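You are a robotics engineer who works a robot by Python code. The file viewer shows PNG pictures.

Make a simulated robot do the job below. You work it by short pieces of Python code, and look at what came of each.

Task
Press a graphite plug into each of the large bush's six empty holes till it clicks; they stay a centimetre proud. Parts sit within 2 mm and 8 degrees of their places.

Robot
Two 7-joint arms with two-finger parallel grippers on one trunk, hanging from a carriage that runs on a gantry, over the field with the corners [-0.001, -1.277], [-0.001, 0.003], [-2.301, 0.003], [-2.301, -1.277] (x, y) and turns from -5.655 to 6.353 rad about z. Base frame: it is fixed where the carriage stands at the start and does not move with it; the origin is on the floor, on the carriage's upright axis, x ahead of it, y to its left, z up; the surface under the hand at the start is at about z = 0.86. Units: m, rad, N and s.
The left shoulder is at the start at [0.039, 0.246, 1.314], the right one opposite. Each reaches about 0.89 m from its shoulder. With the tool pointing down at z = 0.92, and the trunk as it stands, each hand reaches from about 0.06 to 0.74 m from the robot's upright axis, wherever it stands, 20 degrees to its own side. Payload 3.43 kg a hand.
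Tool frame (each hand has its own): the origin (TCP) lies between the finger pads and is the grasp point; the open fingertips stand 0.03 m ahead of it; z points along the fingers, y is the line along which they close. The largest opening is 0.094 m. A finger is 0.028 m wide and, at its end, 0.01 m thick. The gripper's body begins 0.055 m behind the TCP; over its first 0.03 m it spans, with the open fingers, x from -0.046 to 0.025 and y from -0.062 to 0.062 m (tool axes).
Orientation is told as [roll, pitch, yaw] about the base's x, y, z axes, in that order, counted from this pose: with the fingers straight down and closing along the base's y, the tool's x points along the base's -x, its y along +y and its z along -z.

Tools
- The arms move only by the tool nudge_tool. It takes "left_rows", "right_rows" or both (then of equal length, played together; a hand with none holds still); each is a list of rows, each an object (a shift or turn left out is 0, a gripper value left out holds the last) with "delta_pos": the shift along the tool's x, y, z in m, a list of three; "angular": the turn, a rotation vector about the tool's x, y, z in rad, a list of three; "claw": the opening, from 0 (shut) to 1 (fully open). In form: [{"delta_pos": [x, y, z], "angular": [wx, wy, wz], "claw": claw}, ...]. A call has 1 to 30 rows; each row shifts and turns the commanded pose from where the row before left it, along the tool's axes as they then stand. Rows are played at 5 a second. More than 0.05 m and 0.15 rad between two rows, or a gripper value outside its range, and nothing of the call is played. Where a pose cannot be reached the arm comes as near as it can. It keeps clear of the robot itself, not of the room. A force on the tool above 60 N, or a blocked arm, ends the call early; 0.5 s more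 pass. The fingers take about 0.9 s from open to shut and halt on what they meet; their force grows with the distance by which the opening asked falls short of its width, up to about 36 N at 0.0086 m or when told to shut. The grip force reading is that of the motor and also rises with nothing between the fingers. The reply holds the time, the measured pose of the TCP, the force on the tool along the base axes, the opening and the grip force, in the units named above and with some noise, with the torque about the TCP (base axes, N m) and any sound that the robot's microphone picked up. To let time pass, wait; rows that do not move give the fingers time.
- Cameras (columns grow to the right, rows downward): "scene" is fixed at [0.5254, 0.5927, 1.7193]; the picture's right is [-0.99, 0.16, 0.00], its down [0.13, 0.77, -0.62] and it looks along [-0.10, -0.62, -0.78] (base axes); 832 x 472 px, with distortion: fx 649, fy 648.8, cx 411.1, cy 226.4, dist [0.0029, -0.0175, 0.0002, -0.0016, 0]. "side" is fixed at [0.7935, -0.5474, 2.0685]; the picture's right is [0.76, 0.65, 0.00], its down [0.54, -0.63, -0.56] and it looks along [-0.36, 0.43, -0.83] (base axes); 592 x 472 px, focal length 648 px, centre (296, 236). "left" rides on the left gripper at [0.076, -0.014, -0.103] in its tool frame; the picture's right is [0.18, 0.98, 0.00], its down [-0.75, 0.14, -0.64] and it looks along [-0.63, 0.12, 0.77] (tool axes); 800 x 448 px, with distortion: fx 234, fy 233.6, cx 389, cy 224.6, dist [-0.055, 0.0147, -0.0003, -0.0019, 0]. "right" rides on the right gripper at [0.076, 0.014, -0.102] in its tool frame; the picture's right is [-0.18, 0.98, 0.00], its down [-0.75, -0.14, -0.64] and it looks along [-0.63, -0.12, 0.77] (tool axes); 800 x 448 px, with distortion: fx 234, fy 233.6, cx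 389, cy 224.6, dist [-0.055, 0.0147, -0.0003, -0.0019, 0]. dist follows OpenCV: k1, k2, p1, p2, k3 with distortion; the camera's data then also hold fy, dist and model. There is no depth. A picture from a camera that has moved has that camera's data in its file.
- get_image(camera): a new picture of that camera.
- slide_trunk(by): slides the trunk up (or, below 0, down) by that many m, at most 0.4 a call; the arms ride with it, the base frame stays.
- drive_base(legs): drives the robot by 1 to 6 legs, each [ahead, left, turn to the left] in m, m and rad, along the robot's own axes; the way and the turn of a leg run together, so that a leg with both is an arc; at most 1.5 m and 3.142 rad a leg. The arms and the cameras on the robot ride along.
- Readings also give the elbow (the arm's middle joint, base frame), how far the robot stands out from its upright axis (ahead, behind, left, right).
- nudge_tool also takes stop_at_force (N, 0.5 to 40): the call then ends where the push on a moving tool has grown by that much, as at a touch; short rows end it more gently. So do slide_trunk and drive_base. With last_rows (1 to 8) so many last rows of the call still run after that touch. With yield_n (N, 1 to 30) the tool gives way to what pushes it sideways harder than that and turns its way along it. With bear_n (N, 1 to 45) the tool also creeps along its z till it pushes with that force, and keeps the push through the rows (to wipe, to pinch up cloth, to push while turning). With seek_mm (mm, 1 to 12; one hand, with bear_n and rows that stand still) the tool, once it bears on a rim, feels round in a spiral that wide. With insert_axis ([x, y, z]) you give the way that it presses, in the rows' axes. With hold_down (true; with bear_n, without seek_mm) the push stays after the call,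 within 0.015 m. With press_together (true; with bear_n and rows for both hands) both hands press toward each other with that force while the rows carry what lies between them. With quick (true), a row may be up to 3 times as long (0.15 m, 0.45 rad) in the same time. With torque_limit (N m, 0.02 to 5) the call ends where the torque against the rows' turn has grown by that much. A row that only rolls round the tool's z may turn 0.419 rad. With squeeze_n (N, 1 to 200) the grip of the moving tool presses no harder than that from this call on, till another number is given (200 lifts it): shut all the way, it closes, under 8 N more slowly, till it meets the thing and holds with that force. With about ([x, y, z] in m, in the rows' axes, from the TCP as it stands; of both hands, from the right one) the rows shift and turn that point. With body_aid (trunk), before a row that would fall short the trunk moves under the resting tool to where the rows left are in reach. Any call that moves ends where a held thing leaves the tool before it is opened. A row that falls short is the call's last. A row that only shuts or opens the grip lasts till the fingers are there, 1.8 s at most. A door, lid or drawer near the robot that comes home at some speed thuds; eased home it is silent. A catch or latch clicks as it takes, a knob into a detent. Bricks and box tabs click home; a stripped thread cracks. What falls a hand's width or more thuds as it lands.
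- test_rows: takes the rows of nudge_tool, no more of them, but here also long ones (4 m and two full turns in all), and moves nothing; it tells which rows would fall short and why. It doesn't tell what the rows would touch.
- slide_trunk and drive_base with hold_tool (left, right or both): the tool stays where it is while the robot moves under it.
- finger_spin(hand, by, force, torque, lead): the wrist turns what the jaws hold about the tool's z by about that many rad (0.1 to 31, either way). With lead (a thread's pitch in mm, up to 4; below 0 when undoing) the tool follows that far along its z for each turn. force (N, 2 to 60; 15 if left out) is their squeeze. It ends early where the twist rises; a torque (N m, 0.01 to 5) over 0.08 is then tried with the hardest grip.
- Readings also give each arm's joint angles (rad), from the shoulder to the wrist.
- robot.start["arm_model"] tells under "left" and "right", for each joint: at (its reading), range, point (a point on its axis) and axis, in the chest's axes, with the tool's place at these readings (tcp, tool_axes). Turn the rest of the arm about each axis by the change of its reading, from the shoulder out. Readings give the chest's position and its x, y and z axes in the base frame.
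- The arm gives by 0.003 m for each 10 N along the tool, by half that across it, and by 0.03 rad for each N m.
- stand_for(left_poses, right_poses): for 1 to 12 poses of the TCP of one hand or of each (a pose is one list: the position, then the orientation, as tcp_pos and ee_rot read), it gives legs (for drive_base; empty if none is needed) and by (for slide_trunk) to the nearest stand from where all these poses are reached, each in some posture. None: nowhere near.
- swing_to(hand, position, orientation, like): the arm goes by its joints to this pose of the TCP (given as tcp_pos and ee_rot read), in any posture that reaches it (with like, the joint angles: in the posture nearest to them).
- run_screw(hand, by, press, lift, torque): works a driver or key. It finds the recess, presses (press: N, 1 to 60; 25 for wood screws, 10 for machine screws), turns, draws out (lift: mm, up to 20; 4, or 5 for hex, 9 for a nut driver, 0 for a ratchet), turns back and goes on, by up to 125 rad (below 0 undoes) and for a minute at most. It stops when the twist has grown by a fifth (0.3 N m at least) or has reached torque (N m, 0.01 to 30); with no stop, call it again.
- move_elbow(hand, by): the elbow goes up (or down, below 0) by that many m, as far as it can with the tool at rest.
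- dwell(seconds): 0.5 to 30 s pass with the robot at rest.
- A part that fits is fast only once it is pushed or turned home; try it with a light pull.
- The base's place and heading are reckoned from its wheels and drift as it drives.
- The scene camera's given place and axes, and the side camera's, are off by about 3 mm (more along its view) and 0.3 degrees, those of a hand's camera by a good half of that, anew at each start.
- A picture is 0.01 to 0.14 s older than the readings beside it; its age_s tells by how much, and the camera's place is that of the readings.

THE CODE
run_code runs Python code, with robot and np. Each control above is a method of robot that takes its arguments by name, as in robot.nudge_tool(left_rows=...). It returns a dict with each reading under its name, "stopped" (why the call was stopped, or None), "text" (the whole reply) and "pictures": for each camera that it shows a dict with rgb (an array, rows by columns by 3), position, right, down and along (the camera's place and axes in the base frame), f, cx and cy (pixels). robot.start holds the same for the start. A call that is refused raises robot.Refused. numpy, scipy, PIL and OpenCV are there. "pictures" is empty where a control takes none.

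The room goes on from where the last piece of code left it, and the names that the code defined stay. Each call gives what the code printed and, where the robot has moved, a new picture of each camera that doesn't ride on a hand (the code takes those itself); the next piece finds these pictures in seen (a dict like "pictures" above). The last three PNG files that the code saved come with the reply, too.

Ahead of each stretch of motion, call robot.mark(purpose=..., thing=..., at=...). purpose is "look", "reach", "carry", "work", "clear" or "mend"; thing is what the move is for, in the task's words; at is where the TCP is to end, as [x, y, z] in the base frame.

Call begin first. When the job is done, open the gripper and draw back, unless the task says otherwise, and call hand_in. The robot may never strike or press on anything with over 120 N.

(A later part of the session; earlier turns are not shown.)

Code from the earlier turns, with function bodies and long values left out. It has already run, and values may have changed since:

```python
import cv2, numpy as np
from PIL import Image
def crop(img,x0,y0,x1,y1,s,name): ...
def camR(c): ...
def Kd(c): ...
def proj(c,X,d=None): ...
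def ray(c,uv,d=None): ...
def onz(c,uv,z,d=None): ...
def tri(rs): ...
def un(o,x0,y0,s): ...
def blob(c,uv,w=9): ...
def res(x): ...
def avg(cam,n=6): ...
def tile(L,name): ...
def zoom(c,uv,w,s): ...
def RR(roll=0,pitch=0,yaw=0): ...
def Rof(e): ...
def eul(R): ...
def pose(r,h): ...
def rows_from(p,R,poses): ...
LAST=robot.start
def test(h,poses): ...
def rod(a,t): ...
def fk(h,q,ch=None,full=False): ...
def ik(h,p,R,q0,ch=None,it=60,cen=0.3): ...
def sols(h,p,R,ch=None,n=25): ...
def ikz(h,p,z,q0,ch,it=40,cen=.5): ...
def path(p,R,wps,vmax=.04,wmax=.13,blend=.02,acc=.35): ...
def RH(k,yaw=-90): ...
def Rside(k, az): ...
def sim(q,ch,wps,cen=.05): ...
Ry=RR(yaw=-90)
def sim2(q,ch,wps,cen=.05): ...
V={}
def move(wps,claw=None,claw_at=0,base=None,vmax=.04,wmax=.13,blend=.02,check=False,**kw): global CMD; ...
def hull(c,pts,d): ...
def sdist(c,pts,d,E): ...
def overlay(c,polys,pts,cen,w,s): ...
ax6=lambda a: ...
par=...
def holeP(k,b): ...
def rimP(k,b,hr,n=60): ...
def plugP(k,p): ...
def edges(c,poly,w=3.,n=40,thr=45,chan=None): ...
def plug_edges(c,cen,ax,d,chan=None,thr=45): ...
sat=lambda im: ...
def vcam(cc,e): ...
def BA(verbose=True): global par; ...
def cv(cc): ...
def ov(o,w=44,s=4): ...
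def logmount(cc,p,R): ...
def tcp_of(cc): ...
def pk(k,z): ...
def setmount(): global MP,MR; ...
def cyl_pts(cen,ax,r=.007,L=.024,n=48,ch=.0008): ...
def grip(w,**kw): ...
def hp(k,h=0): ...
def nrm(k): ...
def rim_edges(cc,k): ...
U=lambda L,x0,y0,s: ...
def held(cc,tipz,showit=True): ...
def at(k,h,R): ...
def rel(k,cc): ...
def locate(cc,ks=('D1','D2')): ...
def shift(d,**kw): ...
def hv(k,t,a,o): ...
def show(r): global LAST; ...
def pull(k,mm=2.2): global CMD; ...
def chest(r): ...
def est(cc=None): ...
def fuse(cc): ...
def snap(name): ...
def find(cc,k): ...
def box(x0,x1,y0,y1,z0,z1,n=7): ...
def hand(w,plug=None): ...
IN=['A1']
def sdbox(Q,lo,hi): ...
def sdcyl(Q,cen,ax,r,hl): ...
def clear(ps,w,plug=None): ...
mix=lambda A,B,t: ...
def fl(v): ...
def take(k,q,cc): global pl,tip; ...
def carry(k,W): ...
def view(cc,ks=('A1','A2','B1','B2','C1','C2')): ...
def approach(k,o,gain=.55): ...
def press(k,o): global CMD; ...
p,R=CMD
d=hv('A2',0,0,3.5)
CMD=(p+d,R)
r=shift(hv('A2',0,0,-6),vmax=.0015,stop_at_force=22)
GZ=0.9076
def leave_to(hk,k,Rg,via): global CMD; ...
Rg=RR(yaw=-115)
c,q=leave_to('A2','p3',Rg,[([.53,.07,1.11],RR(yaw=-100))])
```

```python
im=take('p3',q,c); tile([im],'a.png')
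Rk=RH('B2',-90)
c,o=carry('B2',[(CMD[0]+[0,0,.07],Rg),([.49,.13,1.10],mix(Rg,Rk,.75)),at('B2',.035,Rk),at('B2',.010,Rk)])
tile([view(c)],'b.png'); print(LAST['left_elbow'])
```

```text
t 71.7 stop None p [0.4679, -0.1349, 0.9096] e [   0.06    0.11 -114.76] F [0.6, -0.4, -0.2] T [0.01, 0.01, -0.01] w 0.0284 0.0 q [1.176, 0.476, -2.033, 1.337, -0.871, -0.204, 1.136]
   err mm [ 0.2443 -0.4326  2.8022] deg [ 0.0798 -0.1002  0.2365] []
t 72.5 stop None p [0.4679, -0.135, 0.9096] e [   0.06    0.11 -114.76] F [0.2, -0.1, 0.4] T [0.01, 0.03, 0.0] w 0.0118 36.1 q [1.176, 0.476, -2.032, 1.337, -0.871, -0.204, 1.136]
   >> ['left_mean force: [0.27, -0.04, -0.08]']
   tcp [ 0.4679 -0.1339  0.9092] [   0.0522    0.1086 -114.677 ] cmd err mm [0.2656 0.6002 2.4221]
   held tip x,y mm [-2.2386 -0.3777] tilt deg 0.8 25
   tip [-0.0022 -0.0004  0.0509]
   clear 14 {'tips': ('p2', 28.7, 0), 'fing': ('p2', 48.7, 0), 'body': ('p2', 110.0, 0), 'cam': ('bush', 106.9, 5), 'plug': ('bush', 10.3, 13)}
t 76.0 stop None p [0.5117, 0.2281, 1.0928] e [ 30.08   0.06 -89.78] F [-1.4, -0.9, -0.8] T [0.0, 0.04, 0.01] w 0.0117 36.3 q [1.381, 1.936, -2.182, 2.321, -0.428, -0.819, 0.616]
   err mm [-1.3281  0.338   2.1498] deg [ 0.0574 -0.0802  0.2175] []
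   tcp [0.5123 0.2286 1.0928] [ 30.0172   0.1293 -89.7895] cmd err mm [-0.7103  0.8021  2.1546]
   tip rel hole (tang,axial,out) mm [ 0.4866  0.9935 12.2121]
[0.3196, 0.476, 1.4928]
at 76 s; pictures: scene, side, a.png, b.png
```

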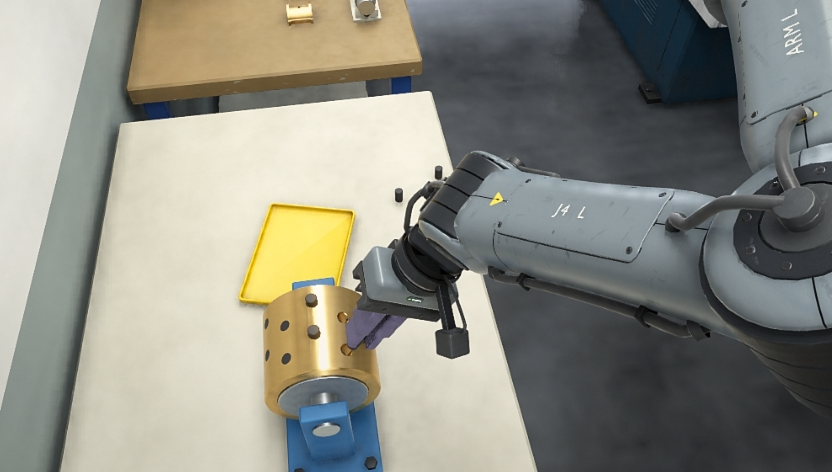

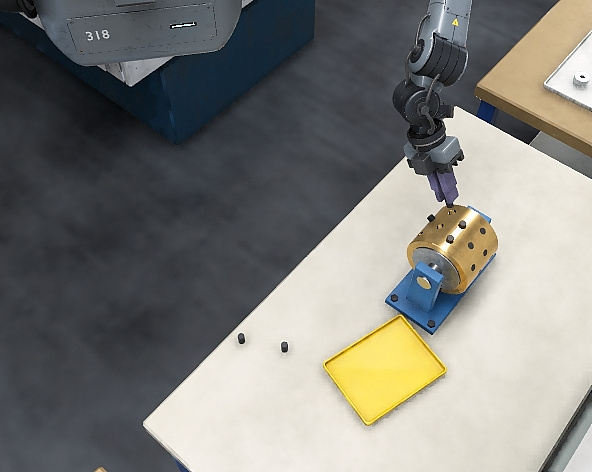

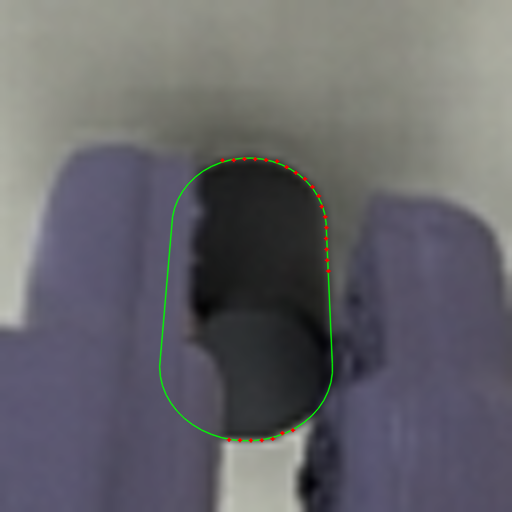

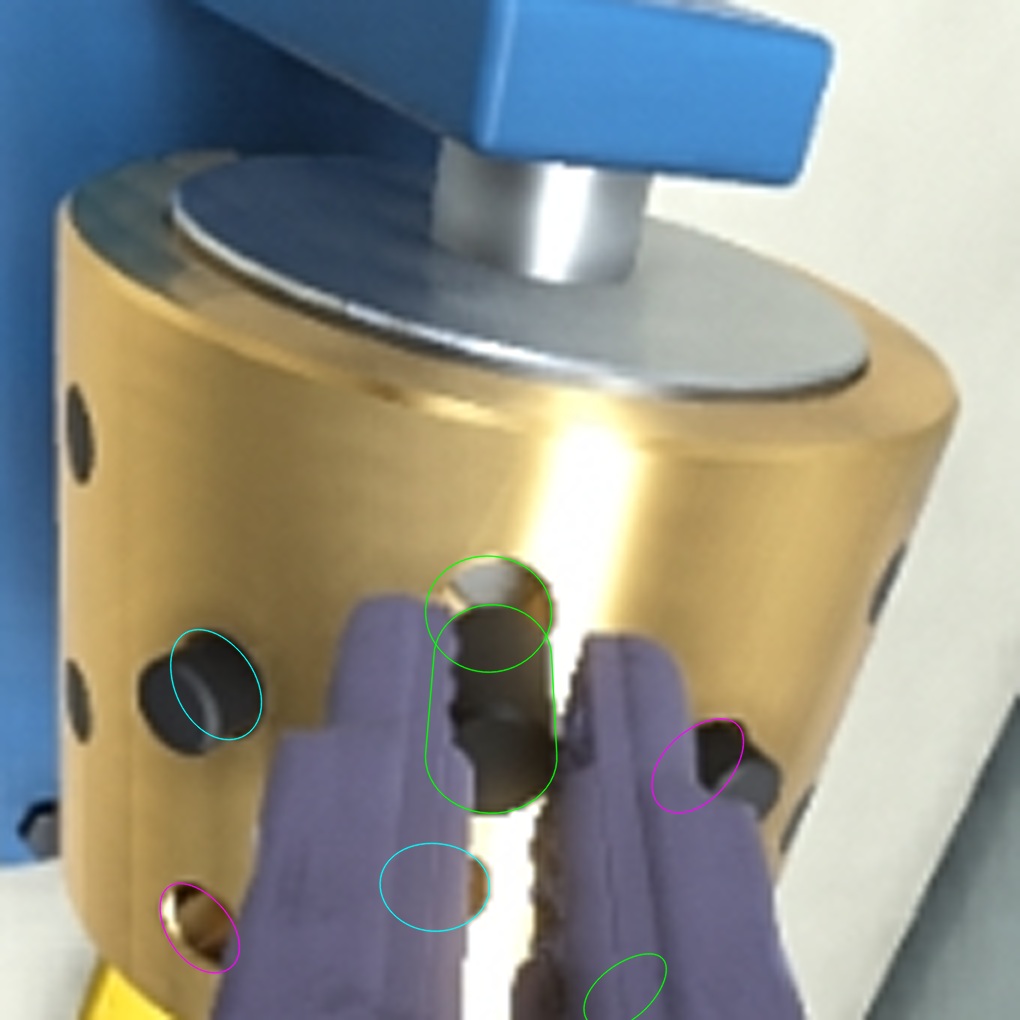

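```python
c,o=approach('B2',o,gain=.7)
c,ok=press('B2',o*[.7,.7,1]); print(ok); tile([view(c)],'b.png')
```

```text
t 76.9 stop None p [0.5185, 0.2267, 1.085] e [ 30.08   0.06 -89.78] F [-0.7, 0.9, -0.7] T [0.01, 0.02, 0.0] w 0.0118 36.6 q [1.325, 1.887, -2.168, 2.288, -0.374, -0.812, 0.621]
   err mm [ 1.3913 -0.3626  2.0543] deg [ 0.0574 -0.0802  0.2175] []
   tcp [0.5175 0.2276 1.085 ] [ 30.034    0.1041 -89.7983] cmd err mm [0.4204 0.5621 2.097 ]
   tip rel hole (tang,axial,out) mm [1.1102 0.0359 2.8829]
t 79.4 stop None p [0.5274, 0.2269, 1.0659] e [ 29.97   0.06 -89.84] F [-5.7, 2.3, 13.6] T [0.06, -0.05, -0.03] w 0.0118 36.0 q [1.253, 1.81, -2.155, 2.227, -0.295, -0.801, 0.627]
   >> ['heard: snap']
   tcp [0.5266 0.2268 1.0669] [ 30.075    0.0748 -89.8496] cmd err mm [  9.4867  -0.2307 -15.9997]
   tip rel hole (tang,axial,out) mm [ -0.1035  -0.793  -17.318 ]
t 80.5 stop None p [0.5275, 0.2269, 1.0658] e [ 30.02   0.17 -89.78] F [3.5, 1.3, -5.0] T [0.04, 0.0, -0.02] w 0.0117 36.1 q [1.25, 1.812, -2.152, 2.227, -0.3, -0.799, 0.63]
   >> ['left_mean force: [3.29, 1.32, -5.38]']
   pull force -6.3
True
at 81 s; pictures: scene, side, b.png
```

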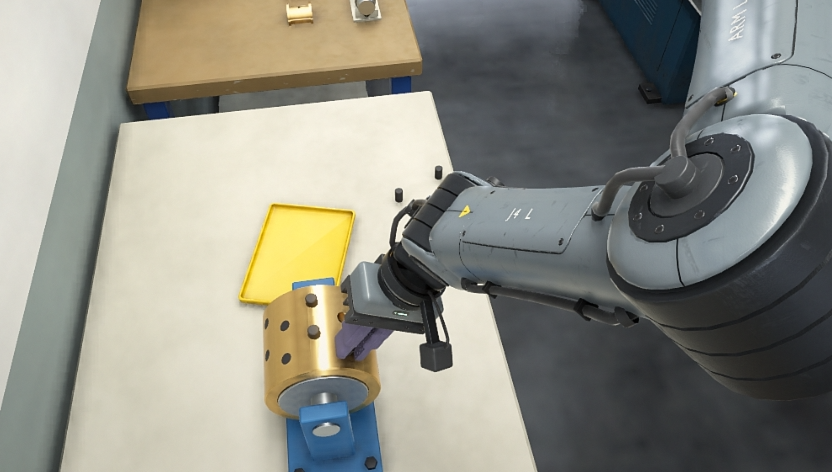

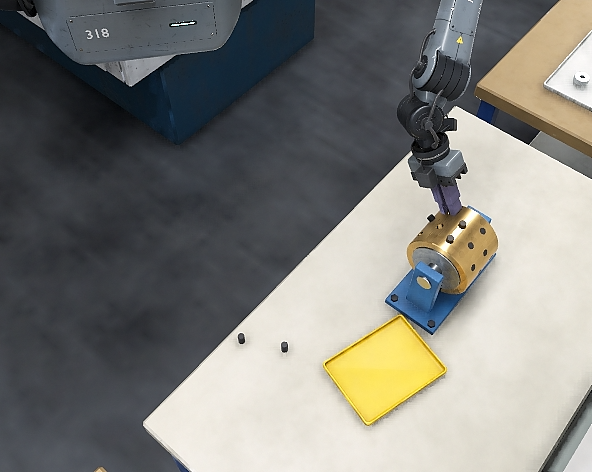

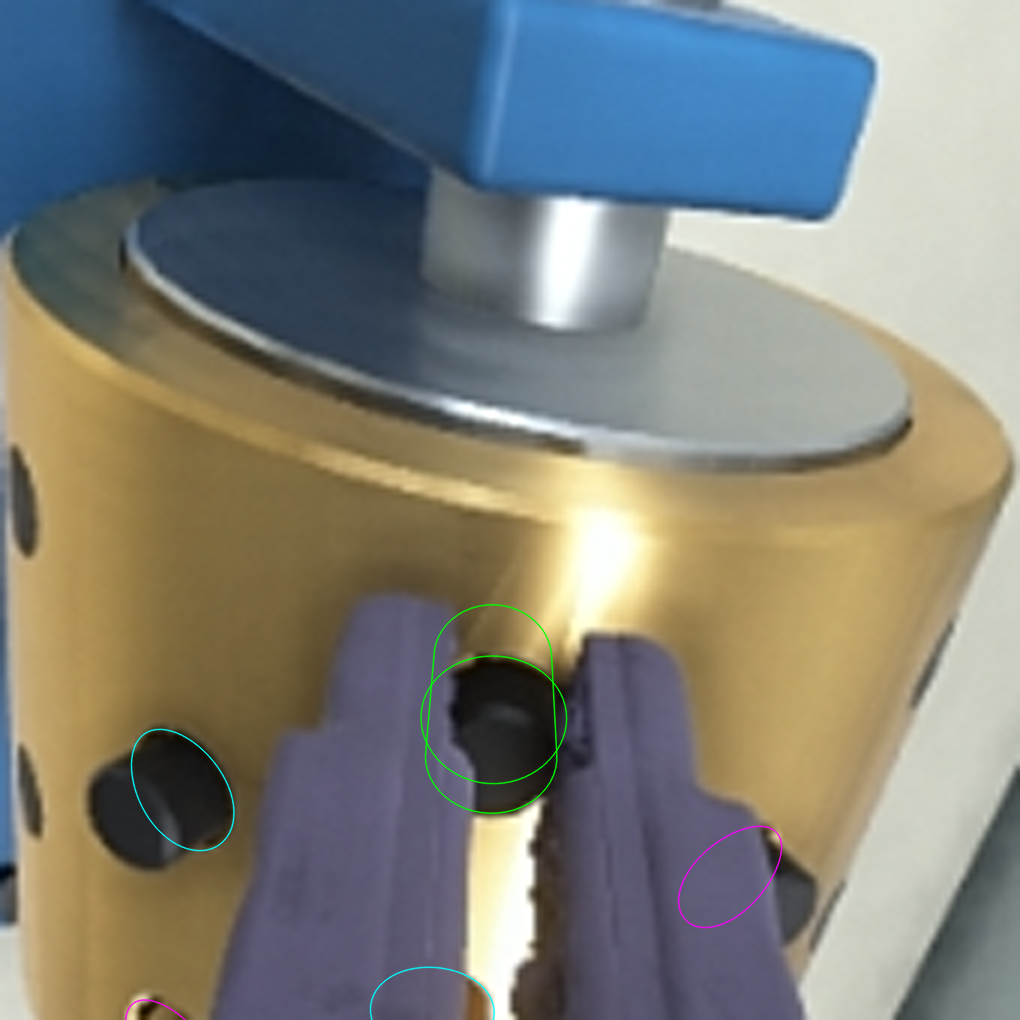

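```python
def proud(cc,k,h,d): return hull(cv(cc),cyl_pts(hp(k,h/2),nrm(k),.0069,h),d)[0]
def topring(cc,k,h,d):
    p,n,ay=holeP(k,par['bush']); t=np.linspace(0,2*np.pi,40); return proj(cv(cc),p+n*h+.0062*(np.outer(np.cos(t),ay)+np.outer(np.sin(t),np.cross(ay,n))),d)
gam=lambda i:(255*(i/255.)**.6).astype(np.uint8)
locate(V['h1f']); locate(V['oA2'],('D2',))
tile([gam(zoom(V[n],proj(cv(V[n]),hp(k,.005),par['dleft'])[0],20,16)) for n,k in [('h1f','A1'),('oA2','A2')]],'a.png')
tile([gam(overlay(V[n],[proud(V[n],k,.010,par['dleft']),proud(V[n],k,.008,par['dleft'])],[],proj(cv(V[n]),hp(k,.005),par['dleft'])[0],20,10)) for n,k in [('h1f','A1'),('oA2','A2'),('hA2','C2'),('oA2','C2')]],'b.png')
```

```text
view corr [-0.6702  0.0576  0.176  -0.1991  0.2646  0.3537] ['D1', 'D2']
   view corr [-0.3322  0.6047 -0.2054  0.3451  0.2161  0.038 ] ['D2']
at 81 s; pictures: a.png, b.png
```

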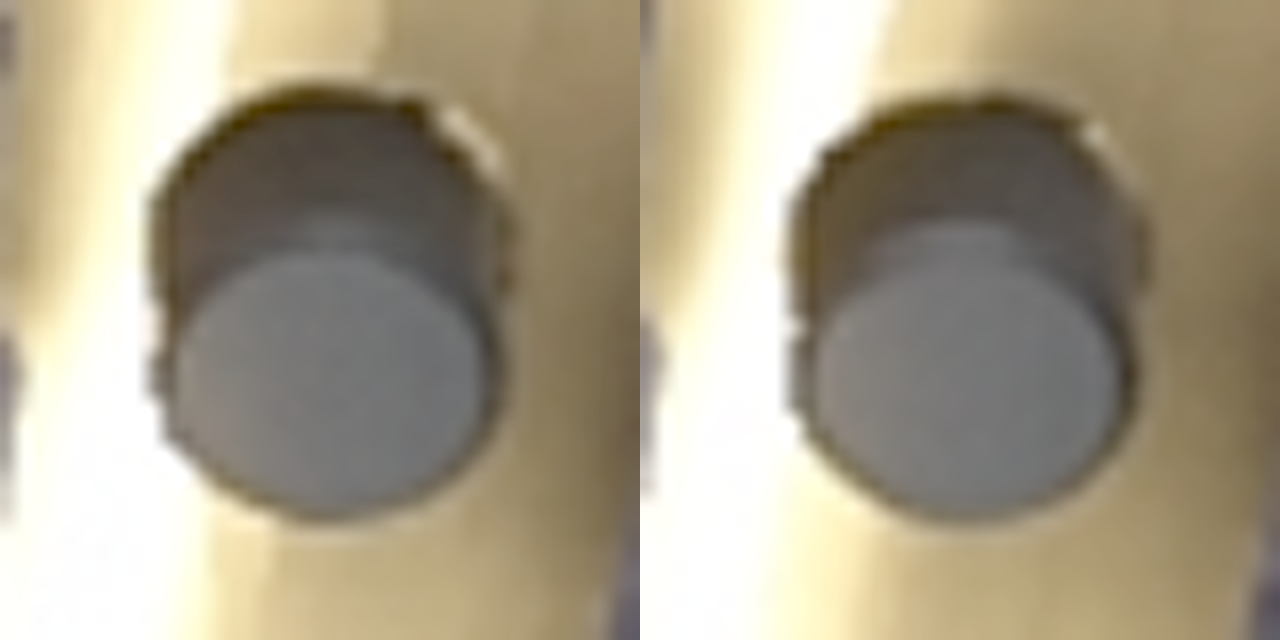

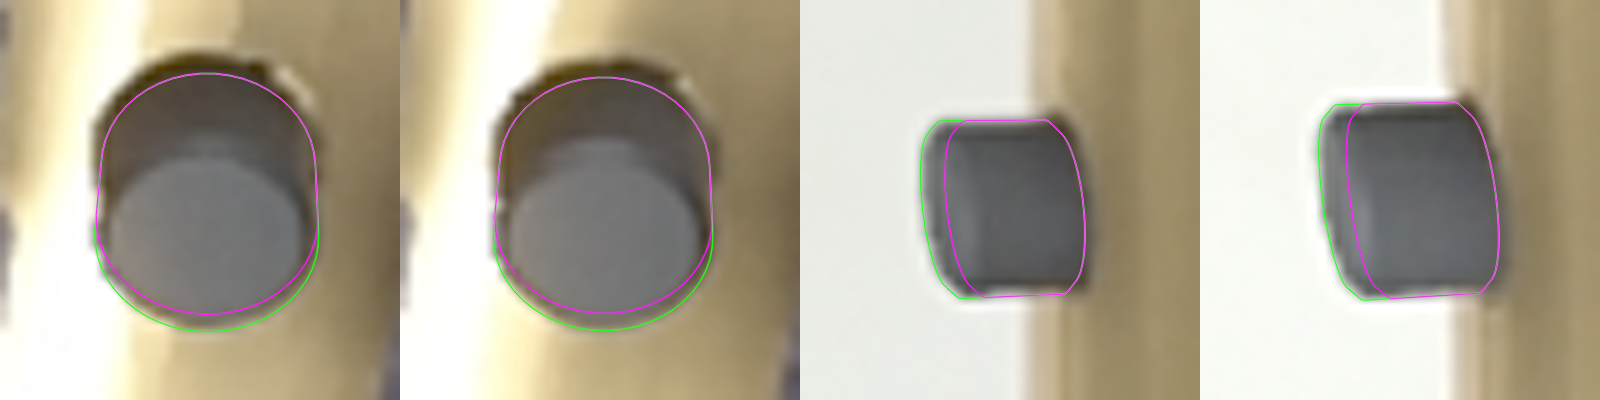

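```python
GZ=0.9072
c,q=leave_to('B2','p2',Ry,[([.46,.08,1.08],mix(Rk,Ry,.4))])
tile([gam(overlay(V[n],[proud(V[n],k,.010,par['dleft']),proud(V[n],k,.008,par['dleft'])],[],proj(cv(V[n]),hp(k,.005),par['dleft'])[0],20,10)) for n,k in [('oB2','B2'),('oB2','C2')]],'b.png')
```

```text
t 81.7 stop None p [0.5274, 0.2268, 1.0658] e [ 30.02   0.06 -89.78] F [0.1, -0.4, 0.1] T [0.01, -0.01, -0.03] w 0.0279 0.1 q [1.25, 1.813, -2.154, 2.227, -0.297, -0.799, 0.627]
   >> ['left_mean force: [0.09, -0.03, -0.27]']
   tcp [0.5263 0.2271 1.0666] [ 30.0043   0.1095 -89.8171] cmd err mm [ 1.4274  0.112  -1.3832]
   clear 14 {'tips': ('p2', 13.9, 13), 'fing': ('p2', 35.6, 13), 'body': ('p2', 97.0, 13), 'cam': ('p2', 134.1, 13)}
t 85.2 stop None p [0.426, -0.1501, 0.9275] e [  0.23   0.34 -89.78] F [-0.2, -1.0, -0.3] T [-0.01, 0.01, -0.01] w 0.0279 0.1 q [1.122, 0.466, -1.899, 1.431, -0.991, -0.328, 1.637]
   err mm [-1.4829 -0.7015  2.3   ] deg [ 0.3442 -0.2285  0.2168] []
   tcp [ 0.4251 -0.1497  0.927 ] [  0.2889   0.2883 -89.7231] cmd err mm [-2.4164 -0.2723  1.7562]
   plug offset mm [ 0.6417 -0.6733] rms 0.12 40
at 85 s; pictures: scene, side, a.png, b.png
```

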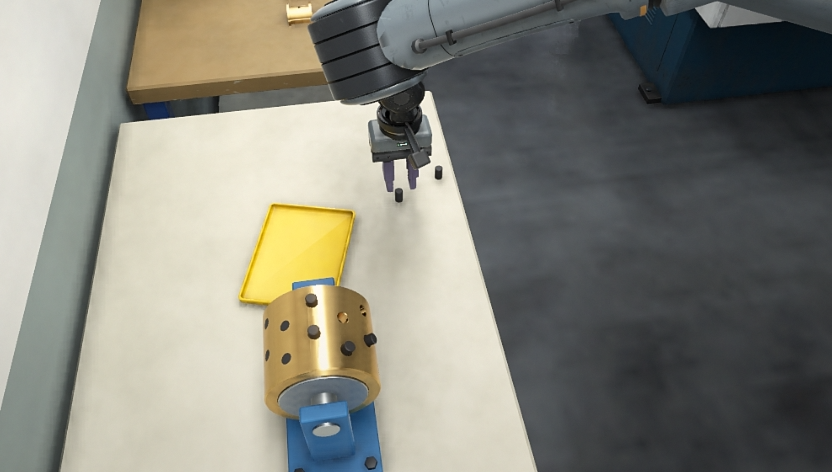

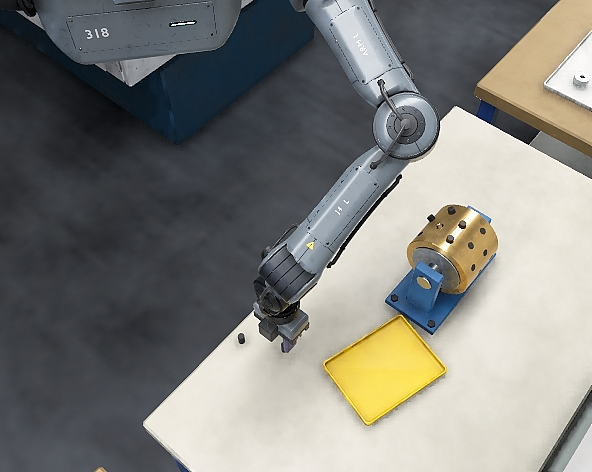

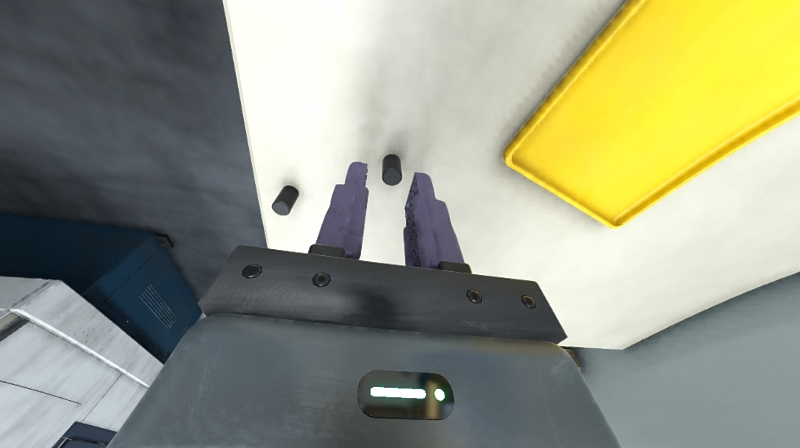

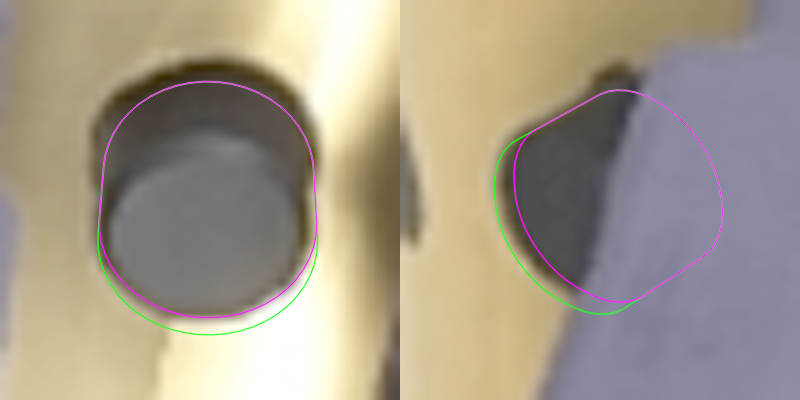

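```python
im=take('p2',q-[.0007,0,0],c); tile([im],'a.png')
Rk=RH('B1',-90)
c,o=carry('B1',[(CMD[0]+[0,0,.07],Ry),([.48,.10,1.095],mix(Ry,Rk,.75)),at('B1',.035,Rk),at('B1',.010,Rk)])
tile([view(c)],'b.png')
```

```text
t 86.2 stop None p [0.4288, -0.1517, 0.9074] e [  0.34   0.29 -89.78] F [-0.2, 0.1, -0.4] T [-0.01, 0.02, -0.01] w 0.0279 0.0 q [1.089, 0.442, -1.906, 1.358, -0.951, -0.319, 1.593]
   err mm [-1.041  -1.9005  2.2562] deg [ 0.2871 -0.3432  0.2167] []
t 87.2 stop None p [0.4291, -0.1518, 0.9074] e [ -0.23   0.4  -89.61] F [0.4, -0.5, -0.1] T [0.03, 0.01, -0.01] w 0.0124 36.2 q [1.089, 0.44, -1.904, 1.351, -0.953, -0.307, 1.588]
   >> ['left_mean force: [0.09, -0.15, -0.05]']
   tcp [ 0.4284 -0.1514  0.9068] [ -0.1889   0.3812 -89.6471] cmd err mm [-1.4875 -1.6198  1.7045]
   held tip x,y mm [ 0.6503 -0.3265] tilt deg -0.0 26
   tip [ 0.0007 -0.0003  0.0485]
   clear 13 {'tips': ('bush', 28.7, 12), 'fing': ('B2', 46.3, 12), 'body': ('B2', 102.8, 12), 'cam': ('B2', 132.5, 12), 'plug': ('bush', 10.3, 12)}
t 90.4 stop None p [0.5135, 0.1777, 1.0917] e [ 30.02   0.52 -89.73] F [0.0, -1.5, -0.5] T [-0.03, -0.03, -0.02] w 0.0124 36.6 q [1.267, 1.716, -2.037, 2.327, -0.593, -0.92, 0.922]
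   err mm [-0.626  -3.2084  3.1292] deg [ 0.5157 -0.0218  0.2747] []
   tcp [0.5133 0.1785 1.0921] [ 30.0633   0.3906 -89.6555] cmd err mm [-0.8249 -2.4326  3.5067]
   tip rel hole (tang,axial,out) mm [ 1.1008 -2.0018 13.4528]
at 90 s; pictures: scene, side, a.png, b.png
```

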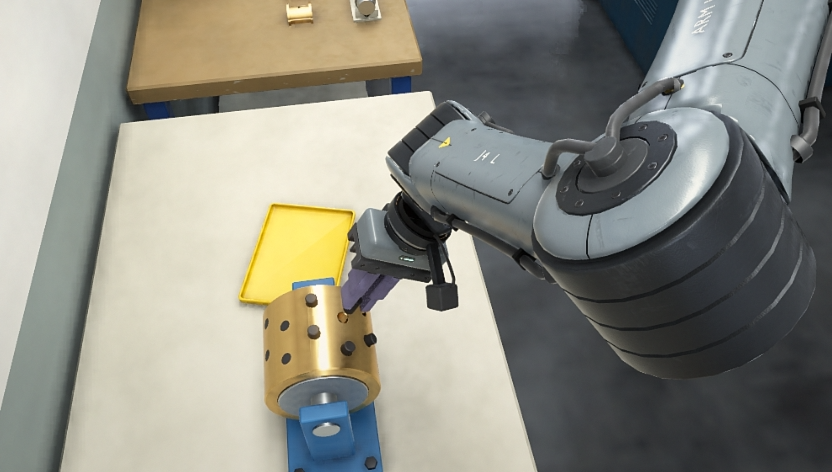

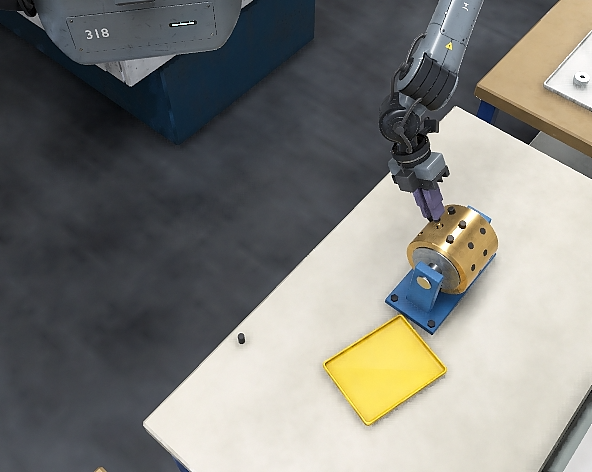

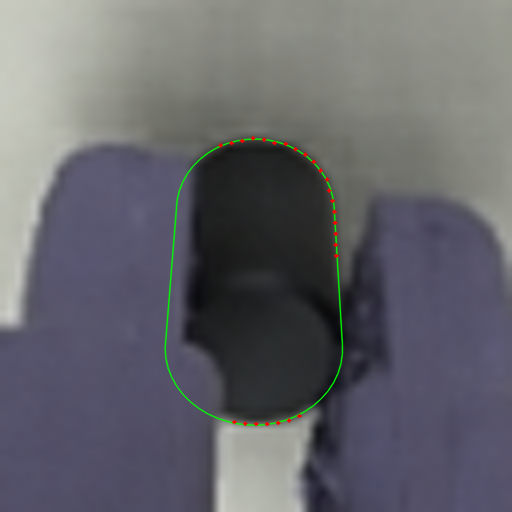

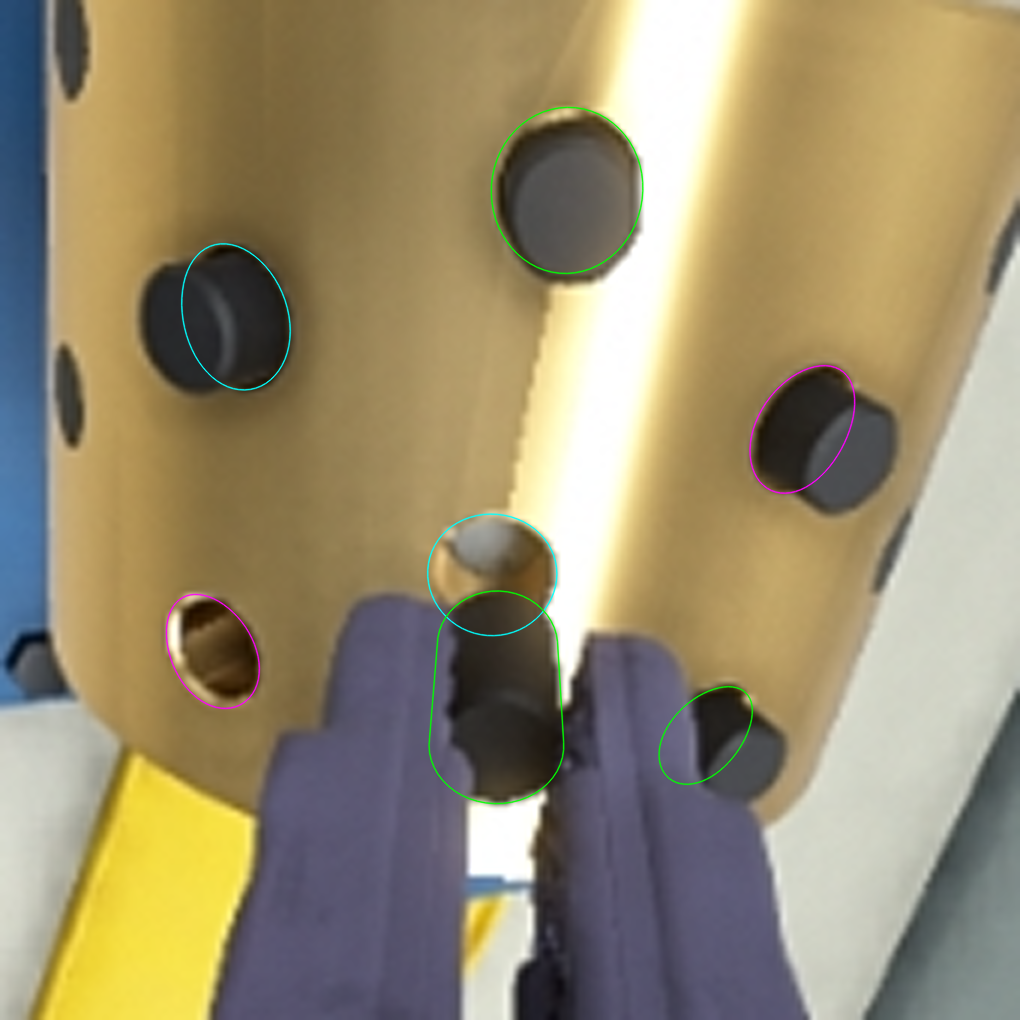

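```python
c,o=approach('B1',o*[1.3,.8,1],gain=1)
c,ok=press('B1',o*[.7,.7,1]); print(ok); tile([view(c)],'b.png')
```

```text
t 91.2 stop None p [0.5167, 0.1814, 1.0828] e [ 30.02   0.52 -89.73] F [0.3, -0.5, -0.8] T [0.0, -0.01, 0.0] w 0.0124 36.3 q [1.246, 1.705, -2.054, 2.302, -0.525, -0.915, 0.876]
   err mm [-1.1892 -1.1061  3.5542] deg [ 0.5157 -0.0218  0.2747] []
   tcp [0.5156 0.1812 1.0826] [ 30.022    0.3999 -89.7134] cmd err mm [-2.2403 -1.347   3.3756]
   tip rel hole (tang,axial,out) mm [-1.6549  0.6664  4.098 ]
t 93.8 stop None p [0.5279, 0.1788, 1.0654] e [ 30.08   0.4  -89.73] F [-7.2, -0.4, 13.9] T [0.04, -0.11, 0.06] w 0.0124 36.2 q [1.22, 1.656, -2.07, 2.236, -0.452, -0.899, 0.846]
   >> ['heard: snap']
   tcp [0.5271 0.1803 1.0659] [ 30.19     0.3261 -89.7047] cmd err mm [  9.2027  -2.203  -13.3952]
   tip rel hole (tang,axial,out) mm [ -0.041   -0.2286 -16.1539]
t 94.9 stop None p [0.5265, 0.1793, 1.0689] e [ 30.02   0.4  -89.73] F [0.8, -0.4, 0.1] T [-0.04, -0.04, -0.02] w 0.0124 35.9 q [1.22, 1.663, -2.063, 2.244, -0.464, -0.897, 0.85]
   >> ['left_mean force: [1.69, -0.47, -0.35]', 'heard: pop']
   pull force -1.2
False
at 95 s; pictures: scene, side, b.png
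```

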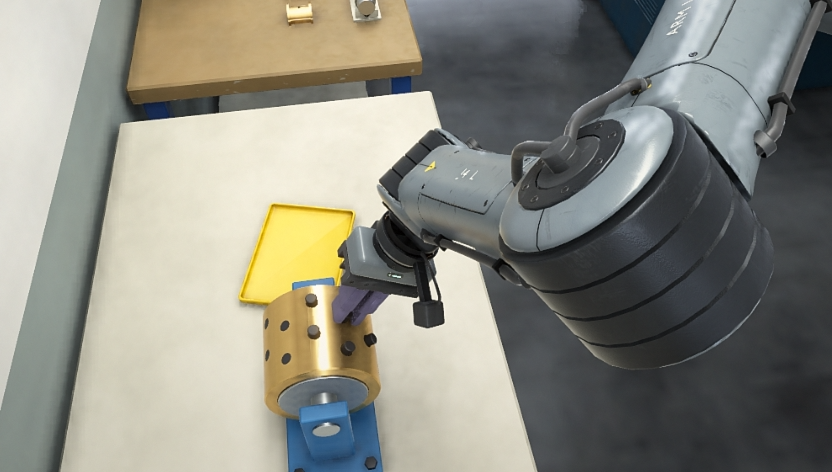

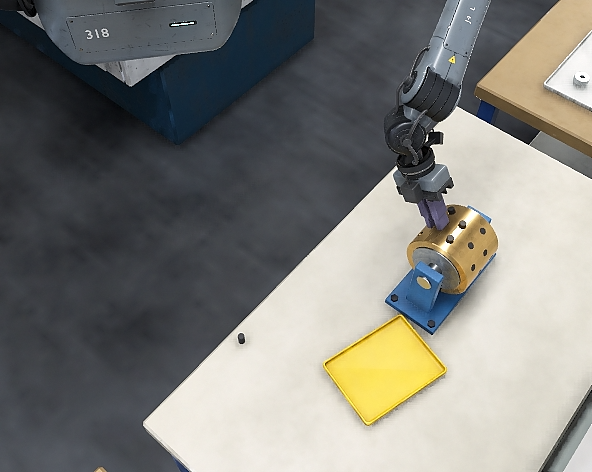

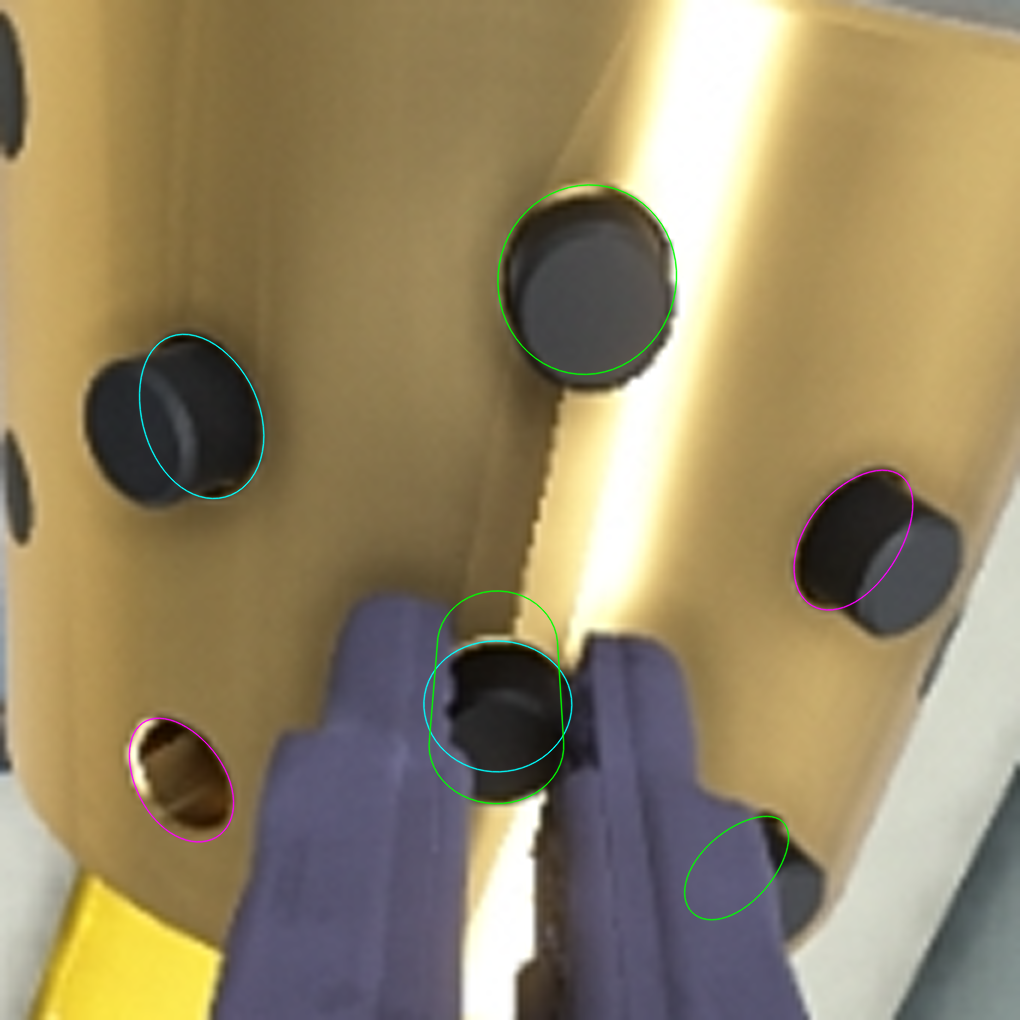

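```python
def press(k,o,extra=1.3):
    global CMD
    assert np.hypot(o[0],o[1])<2.5,'too far off'
    p,R=CMD; hs=[1.5,-1,-4.5,-8,-11,-13,-14.5,-16,-17.5,-19,-20.3]
    ps=[(p+hv(k,-o[0],-o[1],h-o[2]),R) for h in hs]
    r=show(robot.nudge_tool(left_rows=rows_from(p,R,ps)+[{},{}],stop_at_force=24))
    cc=snap('h'+k+'c'); CMD=ps[-1] if r['stopped'] is None else (tcp_of(cc)[0],R); o=rel(k,cc)
    if 'snap' not in r['text']: return cc,False
    push=np.array(r.get('left_mean force',r['left_ft_force']))@nrm(k); print('   push',push)
    f=pull(k,max(0,push)*.3+extra)
    return cc,(f<-2 and 'pop' not in LAST['text'])
robot.mark(purpose='mend',thing='graphite plug that came loose',at=fl(at('B1',-.015,Rk)[0]))
shift(hv('B1',.2,0,17),vmax=.012)
c=snap('hB1f'); o=rel('B1',c)
c,ok=press('B1',o*[.4,.4,1]); print(ok)
```

```text
t 96.1 stop None p [0.5182, 0.1792, 1.0816] e [ 29.97   0.23 -89.78] F [1.0, 0.4, -0.2] T [0.0, 0.0, -0.03] w 0.0124 36.1 q [1.306, 1.707, -2.098, 2.3, -0.546, -0.913, 0.883]
   err mm [-1.2186 -2.8381  2.2836] deg [0.2291 0.0347 0.2176] []
   tcp [0.518  0.1792 1.0832] [ 30.0603   0.2327 -89.7227] cmd err mm [-1.3934 -2.8228  3.8356]
   tip rel hole (tang,axial,out) mm [ 0.7    -1.4018  3.3594]
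t 98.9 stop None p [0.5277, 0.18, 1.0662] e [ 30.19   0.34 -89.73] F [-4.5, -1.3, 13.9] T [0.03, -0.09, 0.03] w 0.0124 36.3 q [1.274, 1.662, -2.117, 2.238, -0.461, -0.899, 0.846]
   >> ['left_mean force: [-4.14, -1.0, 13.45]', 'heard: snap']
   tcp [0.5276 0.1804 1.0663] [ 30.1546   0.3224 -89.6804] cmd err mm [  8.1552  -1.638  -13.0485]
   tip rel hole (tang,axial,out) mm [  0.555   -0.1237 -16.0347]
   push 13.709261591983697
t 100.0 stop None p [0.5277, 0.1799, 1.0662] e [ 30.25   0.34 -89.67] F [2.3, -1.5, 2.4] T [-0.01, -0.08, 0.02] w 0.0124 36.3 q [1.274, 1.662, -2.115, 2.239, -0.463, -0.899, 0.848]
   >> ['left_mean force: [1.16, -0.73, 2.77]']
   pull force 1.8
False
at 100 s; pictures: scene, side
```

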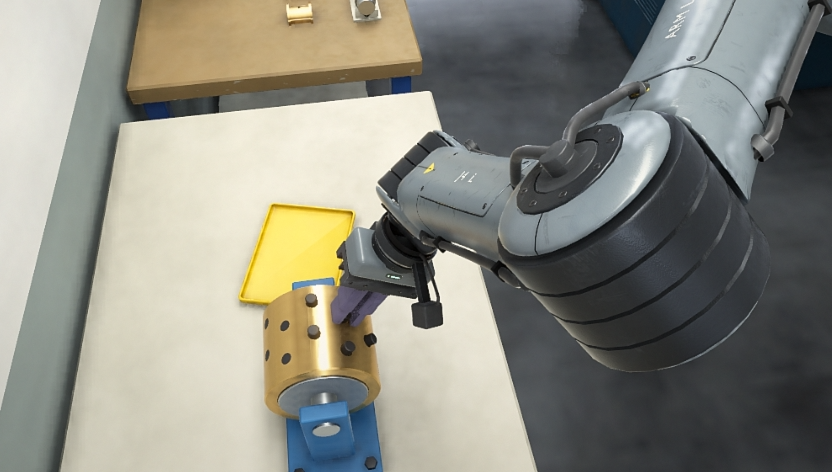

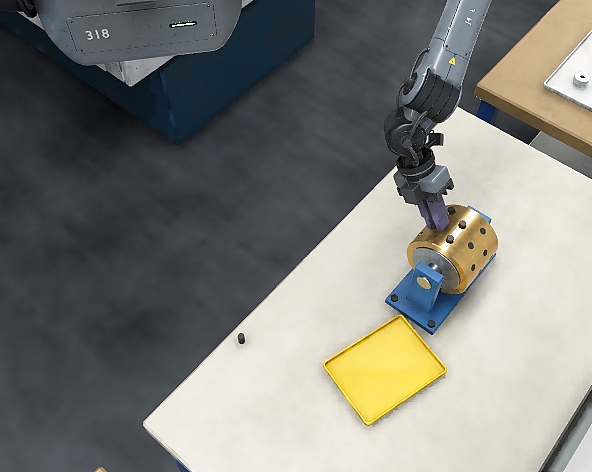

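```python
f=pull('B1',2.0)
```

```text
t 101.1 stop None p [0.5278, 0.18, 1.0663] e [ 30.08   0.17 -89.67] F [3.2, -2.3, -3.8] T [-0.08, -0.02, -0.02] w 0.0124 35.7 q [1.272, 1.665, -2.114, 2.238, -0.459, -0.895, 0.841]
   >> ['left_mean force: [4.27, -3.18, -3.83]']
   pull force -5.5
at 101 s; pictures: scene, side
```

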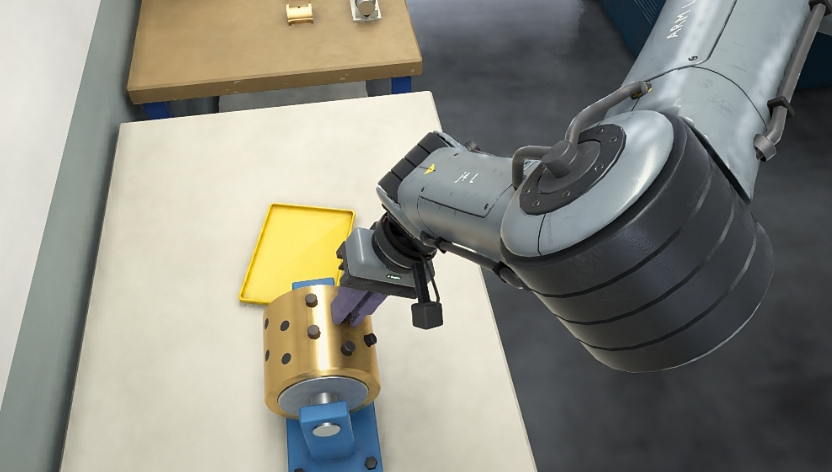

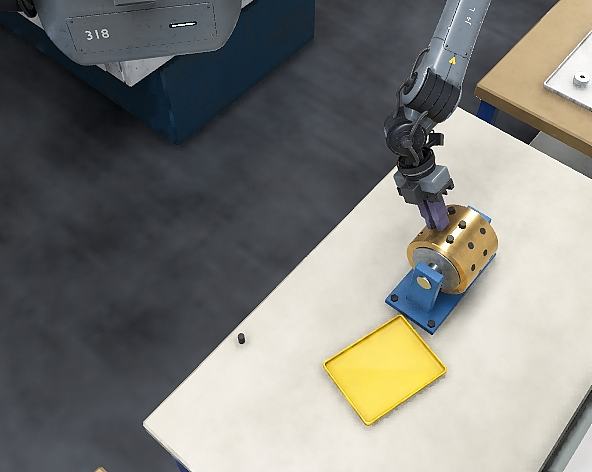

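```python
for yaw in [-90,-120]:
    Rg=RR(yaw=yaw); Rc=RH('C1',yaw)
    pre=[(CMD[0]+.04*nrm('B1'),CMD[1]),([.43,.04,1.07],mix(Rk,Rg,.4)),(pk('p1',.98),Rg),(pk('p1',GZ),Rg)]
    W=[(pk('p1',GZ+.06),Rg),([.44,.08,1.06],mix(Rg,Rc,.5)),at('C1',.03,Rc),at('C1',.010,Rc)]
    test('left',pre+W+[at('C1',-.02,Rc),at('C1',.03,Rc),([.45,.12,1.15],Rg)])
    q_,*o_=sim(np.array(LAST['left_joint angles']),chest(LAST),pre); print(q_,o_)
    for w in W+[at('C1',-.016,Rc)]:
        q_,*o_=sim(q_,chest(LAST),[w]); print('  ',np.round(q_,2),o_)
```

```text
left left hand would fall short: row 7, 8, 9, 10, 11 (row 7: joint 5 at its end (1 is at the shoulder); short by 0.066 m and 0.419 rad; another posture of the arm reaches the last pose; with body_aid the robot looks for a place from which the rows are in reach)
[ 1.0835  0.2773 -1.943   1.3832 -0.9833 -0.3685  1.7784] [np.float64(0.14), np.float64(0.0), array([0.45, 0.03, 1.33])]
   [ 1.18  0.33 -1.89  1.56 -1.11 -0.37  1.9 ] [np.float64(0.35), np.float64(0.0), array([0.47, 0.03, 1.36])]
   [ 1.37  1.   -2.24  2.33 -1.28 -1.11  2.12] [np.float64(0.16), np.float64(0.0), array([0.51, 0.25, 1.43])]
   [ 0.37  1.16 -1.5   2.18 -1.39 -1.99  2.02] [np.float64(0.0), np.float64(0.219), array([0.43, 0.35, 1.34])]
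   [ 0.51  1.14 -1.64  2.12 -1.43 -1.95  2.11] [np.float64(0.03), np.float64(0.0), array([0.44, 0.34, 1.34])]
   [ 0.72  1.09 -1.86  2.03 -1.47 -1.88  2.24] [np.float64(0.0), np.float64(0.001), array([0.46, 0.31, 1.35])]
left left hand would fall short: row 7, 8, 9, 10, 11 (row 7: joint 5 at its end (1 is at the shoulder); short by 0.066 m and 0.419 rad; another posture of the arm reaches the last pose; with body_aid the robot looks for a place from which the rows are in reach)
[ 1.0943  0.2726 -1.9613  1.3853 -0.9742 -0.3583  1.2655] [np.float64(0.14), np.float64(0.0), array([0.45, 0.03, 1.33])]
   [ 1.19  0.33 -1.91  1.57 -1.1  -0.36  1.38] [np.float64(0.36), np.float64(0.0), array([0.47, 0.03, 1.36])]
   [ 1.38  0.99 -2.26  2.33 -1.28 -1.11  1.6 ] [np.float64(0.17), np.float64(0.0), array([0.51, 0.24, 1.44])]
   [ 1.16 -0.4  -2.57  2.51 -1.47 -0.8   3.  ] [np.float64(0.0), np.float64(0.444), array([ 0.3 , -0.12,  1.35])]
   [ 1.17 -0.4  -2.57  2.51 -1.47 -0.84  3.  ] [np.float64(0.0), np.float64(0.461), array([ 0.3 , -0.12,  1.35])]
   [ 1.19 -0.4  -2.57  2.51 -1.47 -0.91  3.  ] [np.float64(0.0), np.float64(0.486), array([ 0.3 , -0.13,  1.36])]
at 101 s; pictures: scene, side
```

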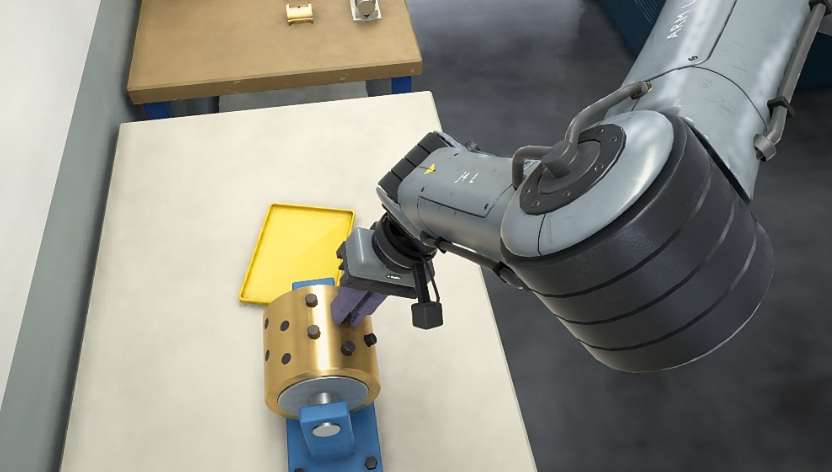

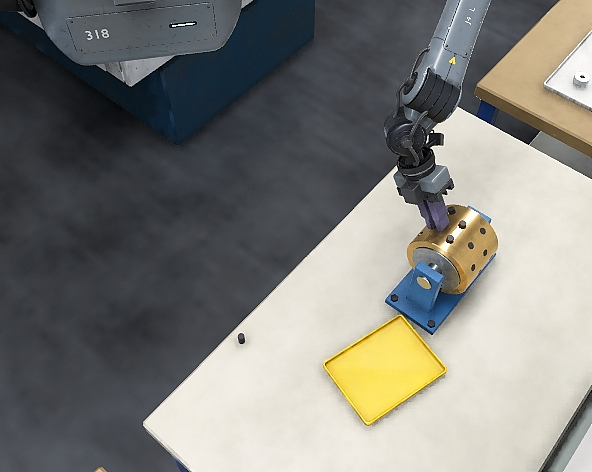

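```python
Rg=Ry; Rc=RH('C1',-90); ch0=chest(LAST)
qs,_=sim2(np.array(LAST['left_joint angles']),ch0,[(CMD[0]+.04*nrm('B1'),CMD[1])])
W=[(pk('p1',GZ+.06),Rg),([.44,.08,1.06],mix(Rg,Rc,.5)),at('C1',.03,Rc),at('C1',.010,Rc)]
for dx in [-.08,-.13,-.18,-.23]:
    for dy in [0,-.1,-.2,-.3]:
        ch=ch0+[dx,dy,0,0]
        q1,*o1=sim(qs,ch,[(pk('p1',.98),Rg),(pk('p1',GZ),Rg)])
        q2,*o2=sim(q1,ch,W); q3,*o3=sim(q2,ch,[at('C1',-.016,Rc)])
        print(dx,dy,[(float(o[0]),float(o[1])) for o in (o1,o2,o3)],np.round(q2,2),o2[2])
```

```text
-0.08 0 [(0.16, 0.0), (0.0, 0.235), (0.03, 0.0)] [ 0.33  1.2  -1.74  1.97  1.47 -1.01 -0.59] [0.34 0.37 1.35]
-0.08 -0.1 [(0.16, 0.0), (0.02, 0.0), (0.08, 0.0)] [ 0.64  1.37 -2.26  1.94  1.42 -0.91 -0.21] [0.35 0.29 1.41]
-0.08 -0.2 [(0.16, 0.0), (0.1, 0.0), (0.17, 0.0)] [ 0.63  1.5  -2.4   1.81  1.33 -0.74  0.07] [0.33 0.22 1.44]
-0.08 -0.3 [(0.16, 0.0), (0.0, 0.001), (0.15, 0.0)] [ 0.53  1.51 -2.47  1.58  1.32 -0.64  0.36] [0.32 0.12 1.45]
-0.13 0 [(0.16, 0.0), (0.0, 0.0), (0.17, 0.0)] [ 1.04  1.21 -2.45  1.91  1.21 -1.14 -0.1 ] [0.34 0.33 1.4 ]
-0.13 -0.1 [(0.16, 0.0), (0.29, 0.0), (0.35, 0.0)] [ 0.78  1.44 -2.25  1.88  1.11 -0.89  0.  ] [0.3  0.3  1.43]
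-0.13 -0.2 [(0.16, 0.0), (0.17, 0.0), (0.24, 0.0)] [ 0.76  1.55 -2.36  1.75  1.07 -0.7   0.2 ] [0.28 0.22 1.46]
-0.13 -0.3 [(0.17, 0.0), (0.0, 0.0), (0.12, 0.0)] [ 0.72  1.56 -2.51  1.52  1.11 -0.58  0.45] [0.27 0.13 1.46]
-0.18 0 [(0.16, 0.0), (0.19, 0.0), (0.27, 0.0)] [ 1.1   1.29 -2.34  1.84  0.79 -1.07  0.17] [0.28 0.35 1.42]
-0.18 -0.1 [(0.16, 0.0), (0.34, 0.0), (0.38, 0.0)] [ 0.88  1.48 -2.21  1.79  0.83 -0.85  0.17] [0.25 0.3  1.44]
-0.18 -0.2 [(0.17, 0.0), (0.25, 0.0), (0.29, 0.0)] [ 0.84  1.57 -2.3   1.66  0.86 -0.65  0.31] [0.23 0.22 1.46]
-0.18 -0.3 [(0.17, 0.0), (0.04, 0.0), (0.13, 0.0)] [ 0.84  1.57 -2.49  1.43  0.93 -0.51  0.53] [0.22 0.12 1.46]
-0.23 0 [(0.16, 0.0), (0.31, 0.0), (0.35, 0.0)] [ 1.13  1.3  -2.24  1.73  0.51 -0.99  0.35] [0.23 0.35 1.43]
-0.23 -0.1 [(0.17, 0.0), (0.39, 0.0), (0.42, 0.0)] [ 0.95  1.47 -2.16  1.68  0.62 -0.78  0.31] [0.2  0.29 1.44]
-0.23 -0.2 [(0.17, 0.0), (0.32, 0.0), (0.35, 0.0)] [ 0.9   1.55 -2.24  1.55  0.69 -0.59  0.41] [0.18 0.22 1.46]
-0.23 -0.3 [(0.18, 0.0), (0.14, 0.0), (0.21, 0.0)] [ 0.86  1.54 -2.4   1.31  0.78 -0.44  0.62] [0.18 0.12 1.46]
at 101 s; pictures: none, as the robot has not moved
```

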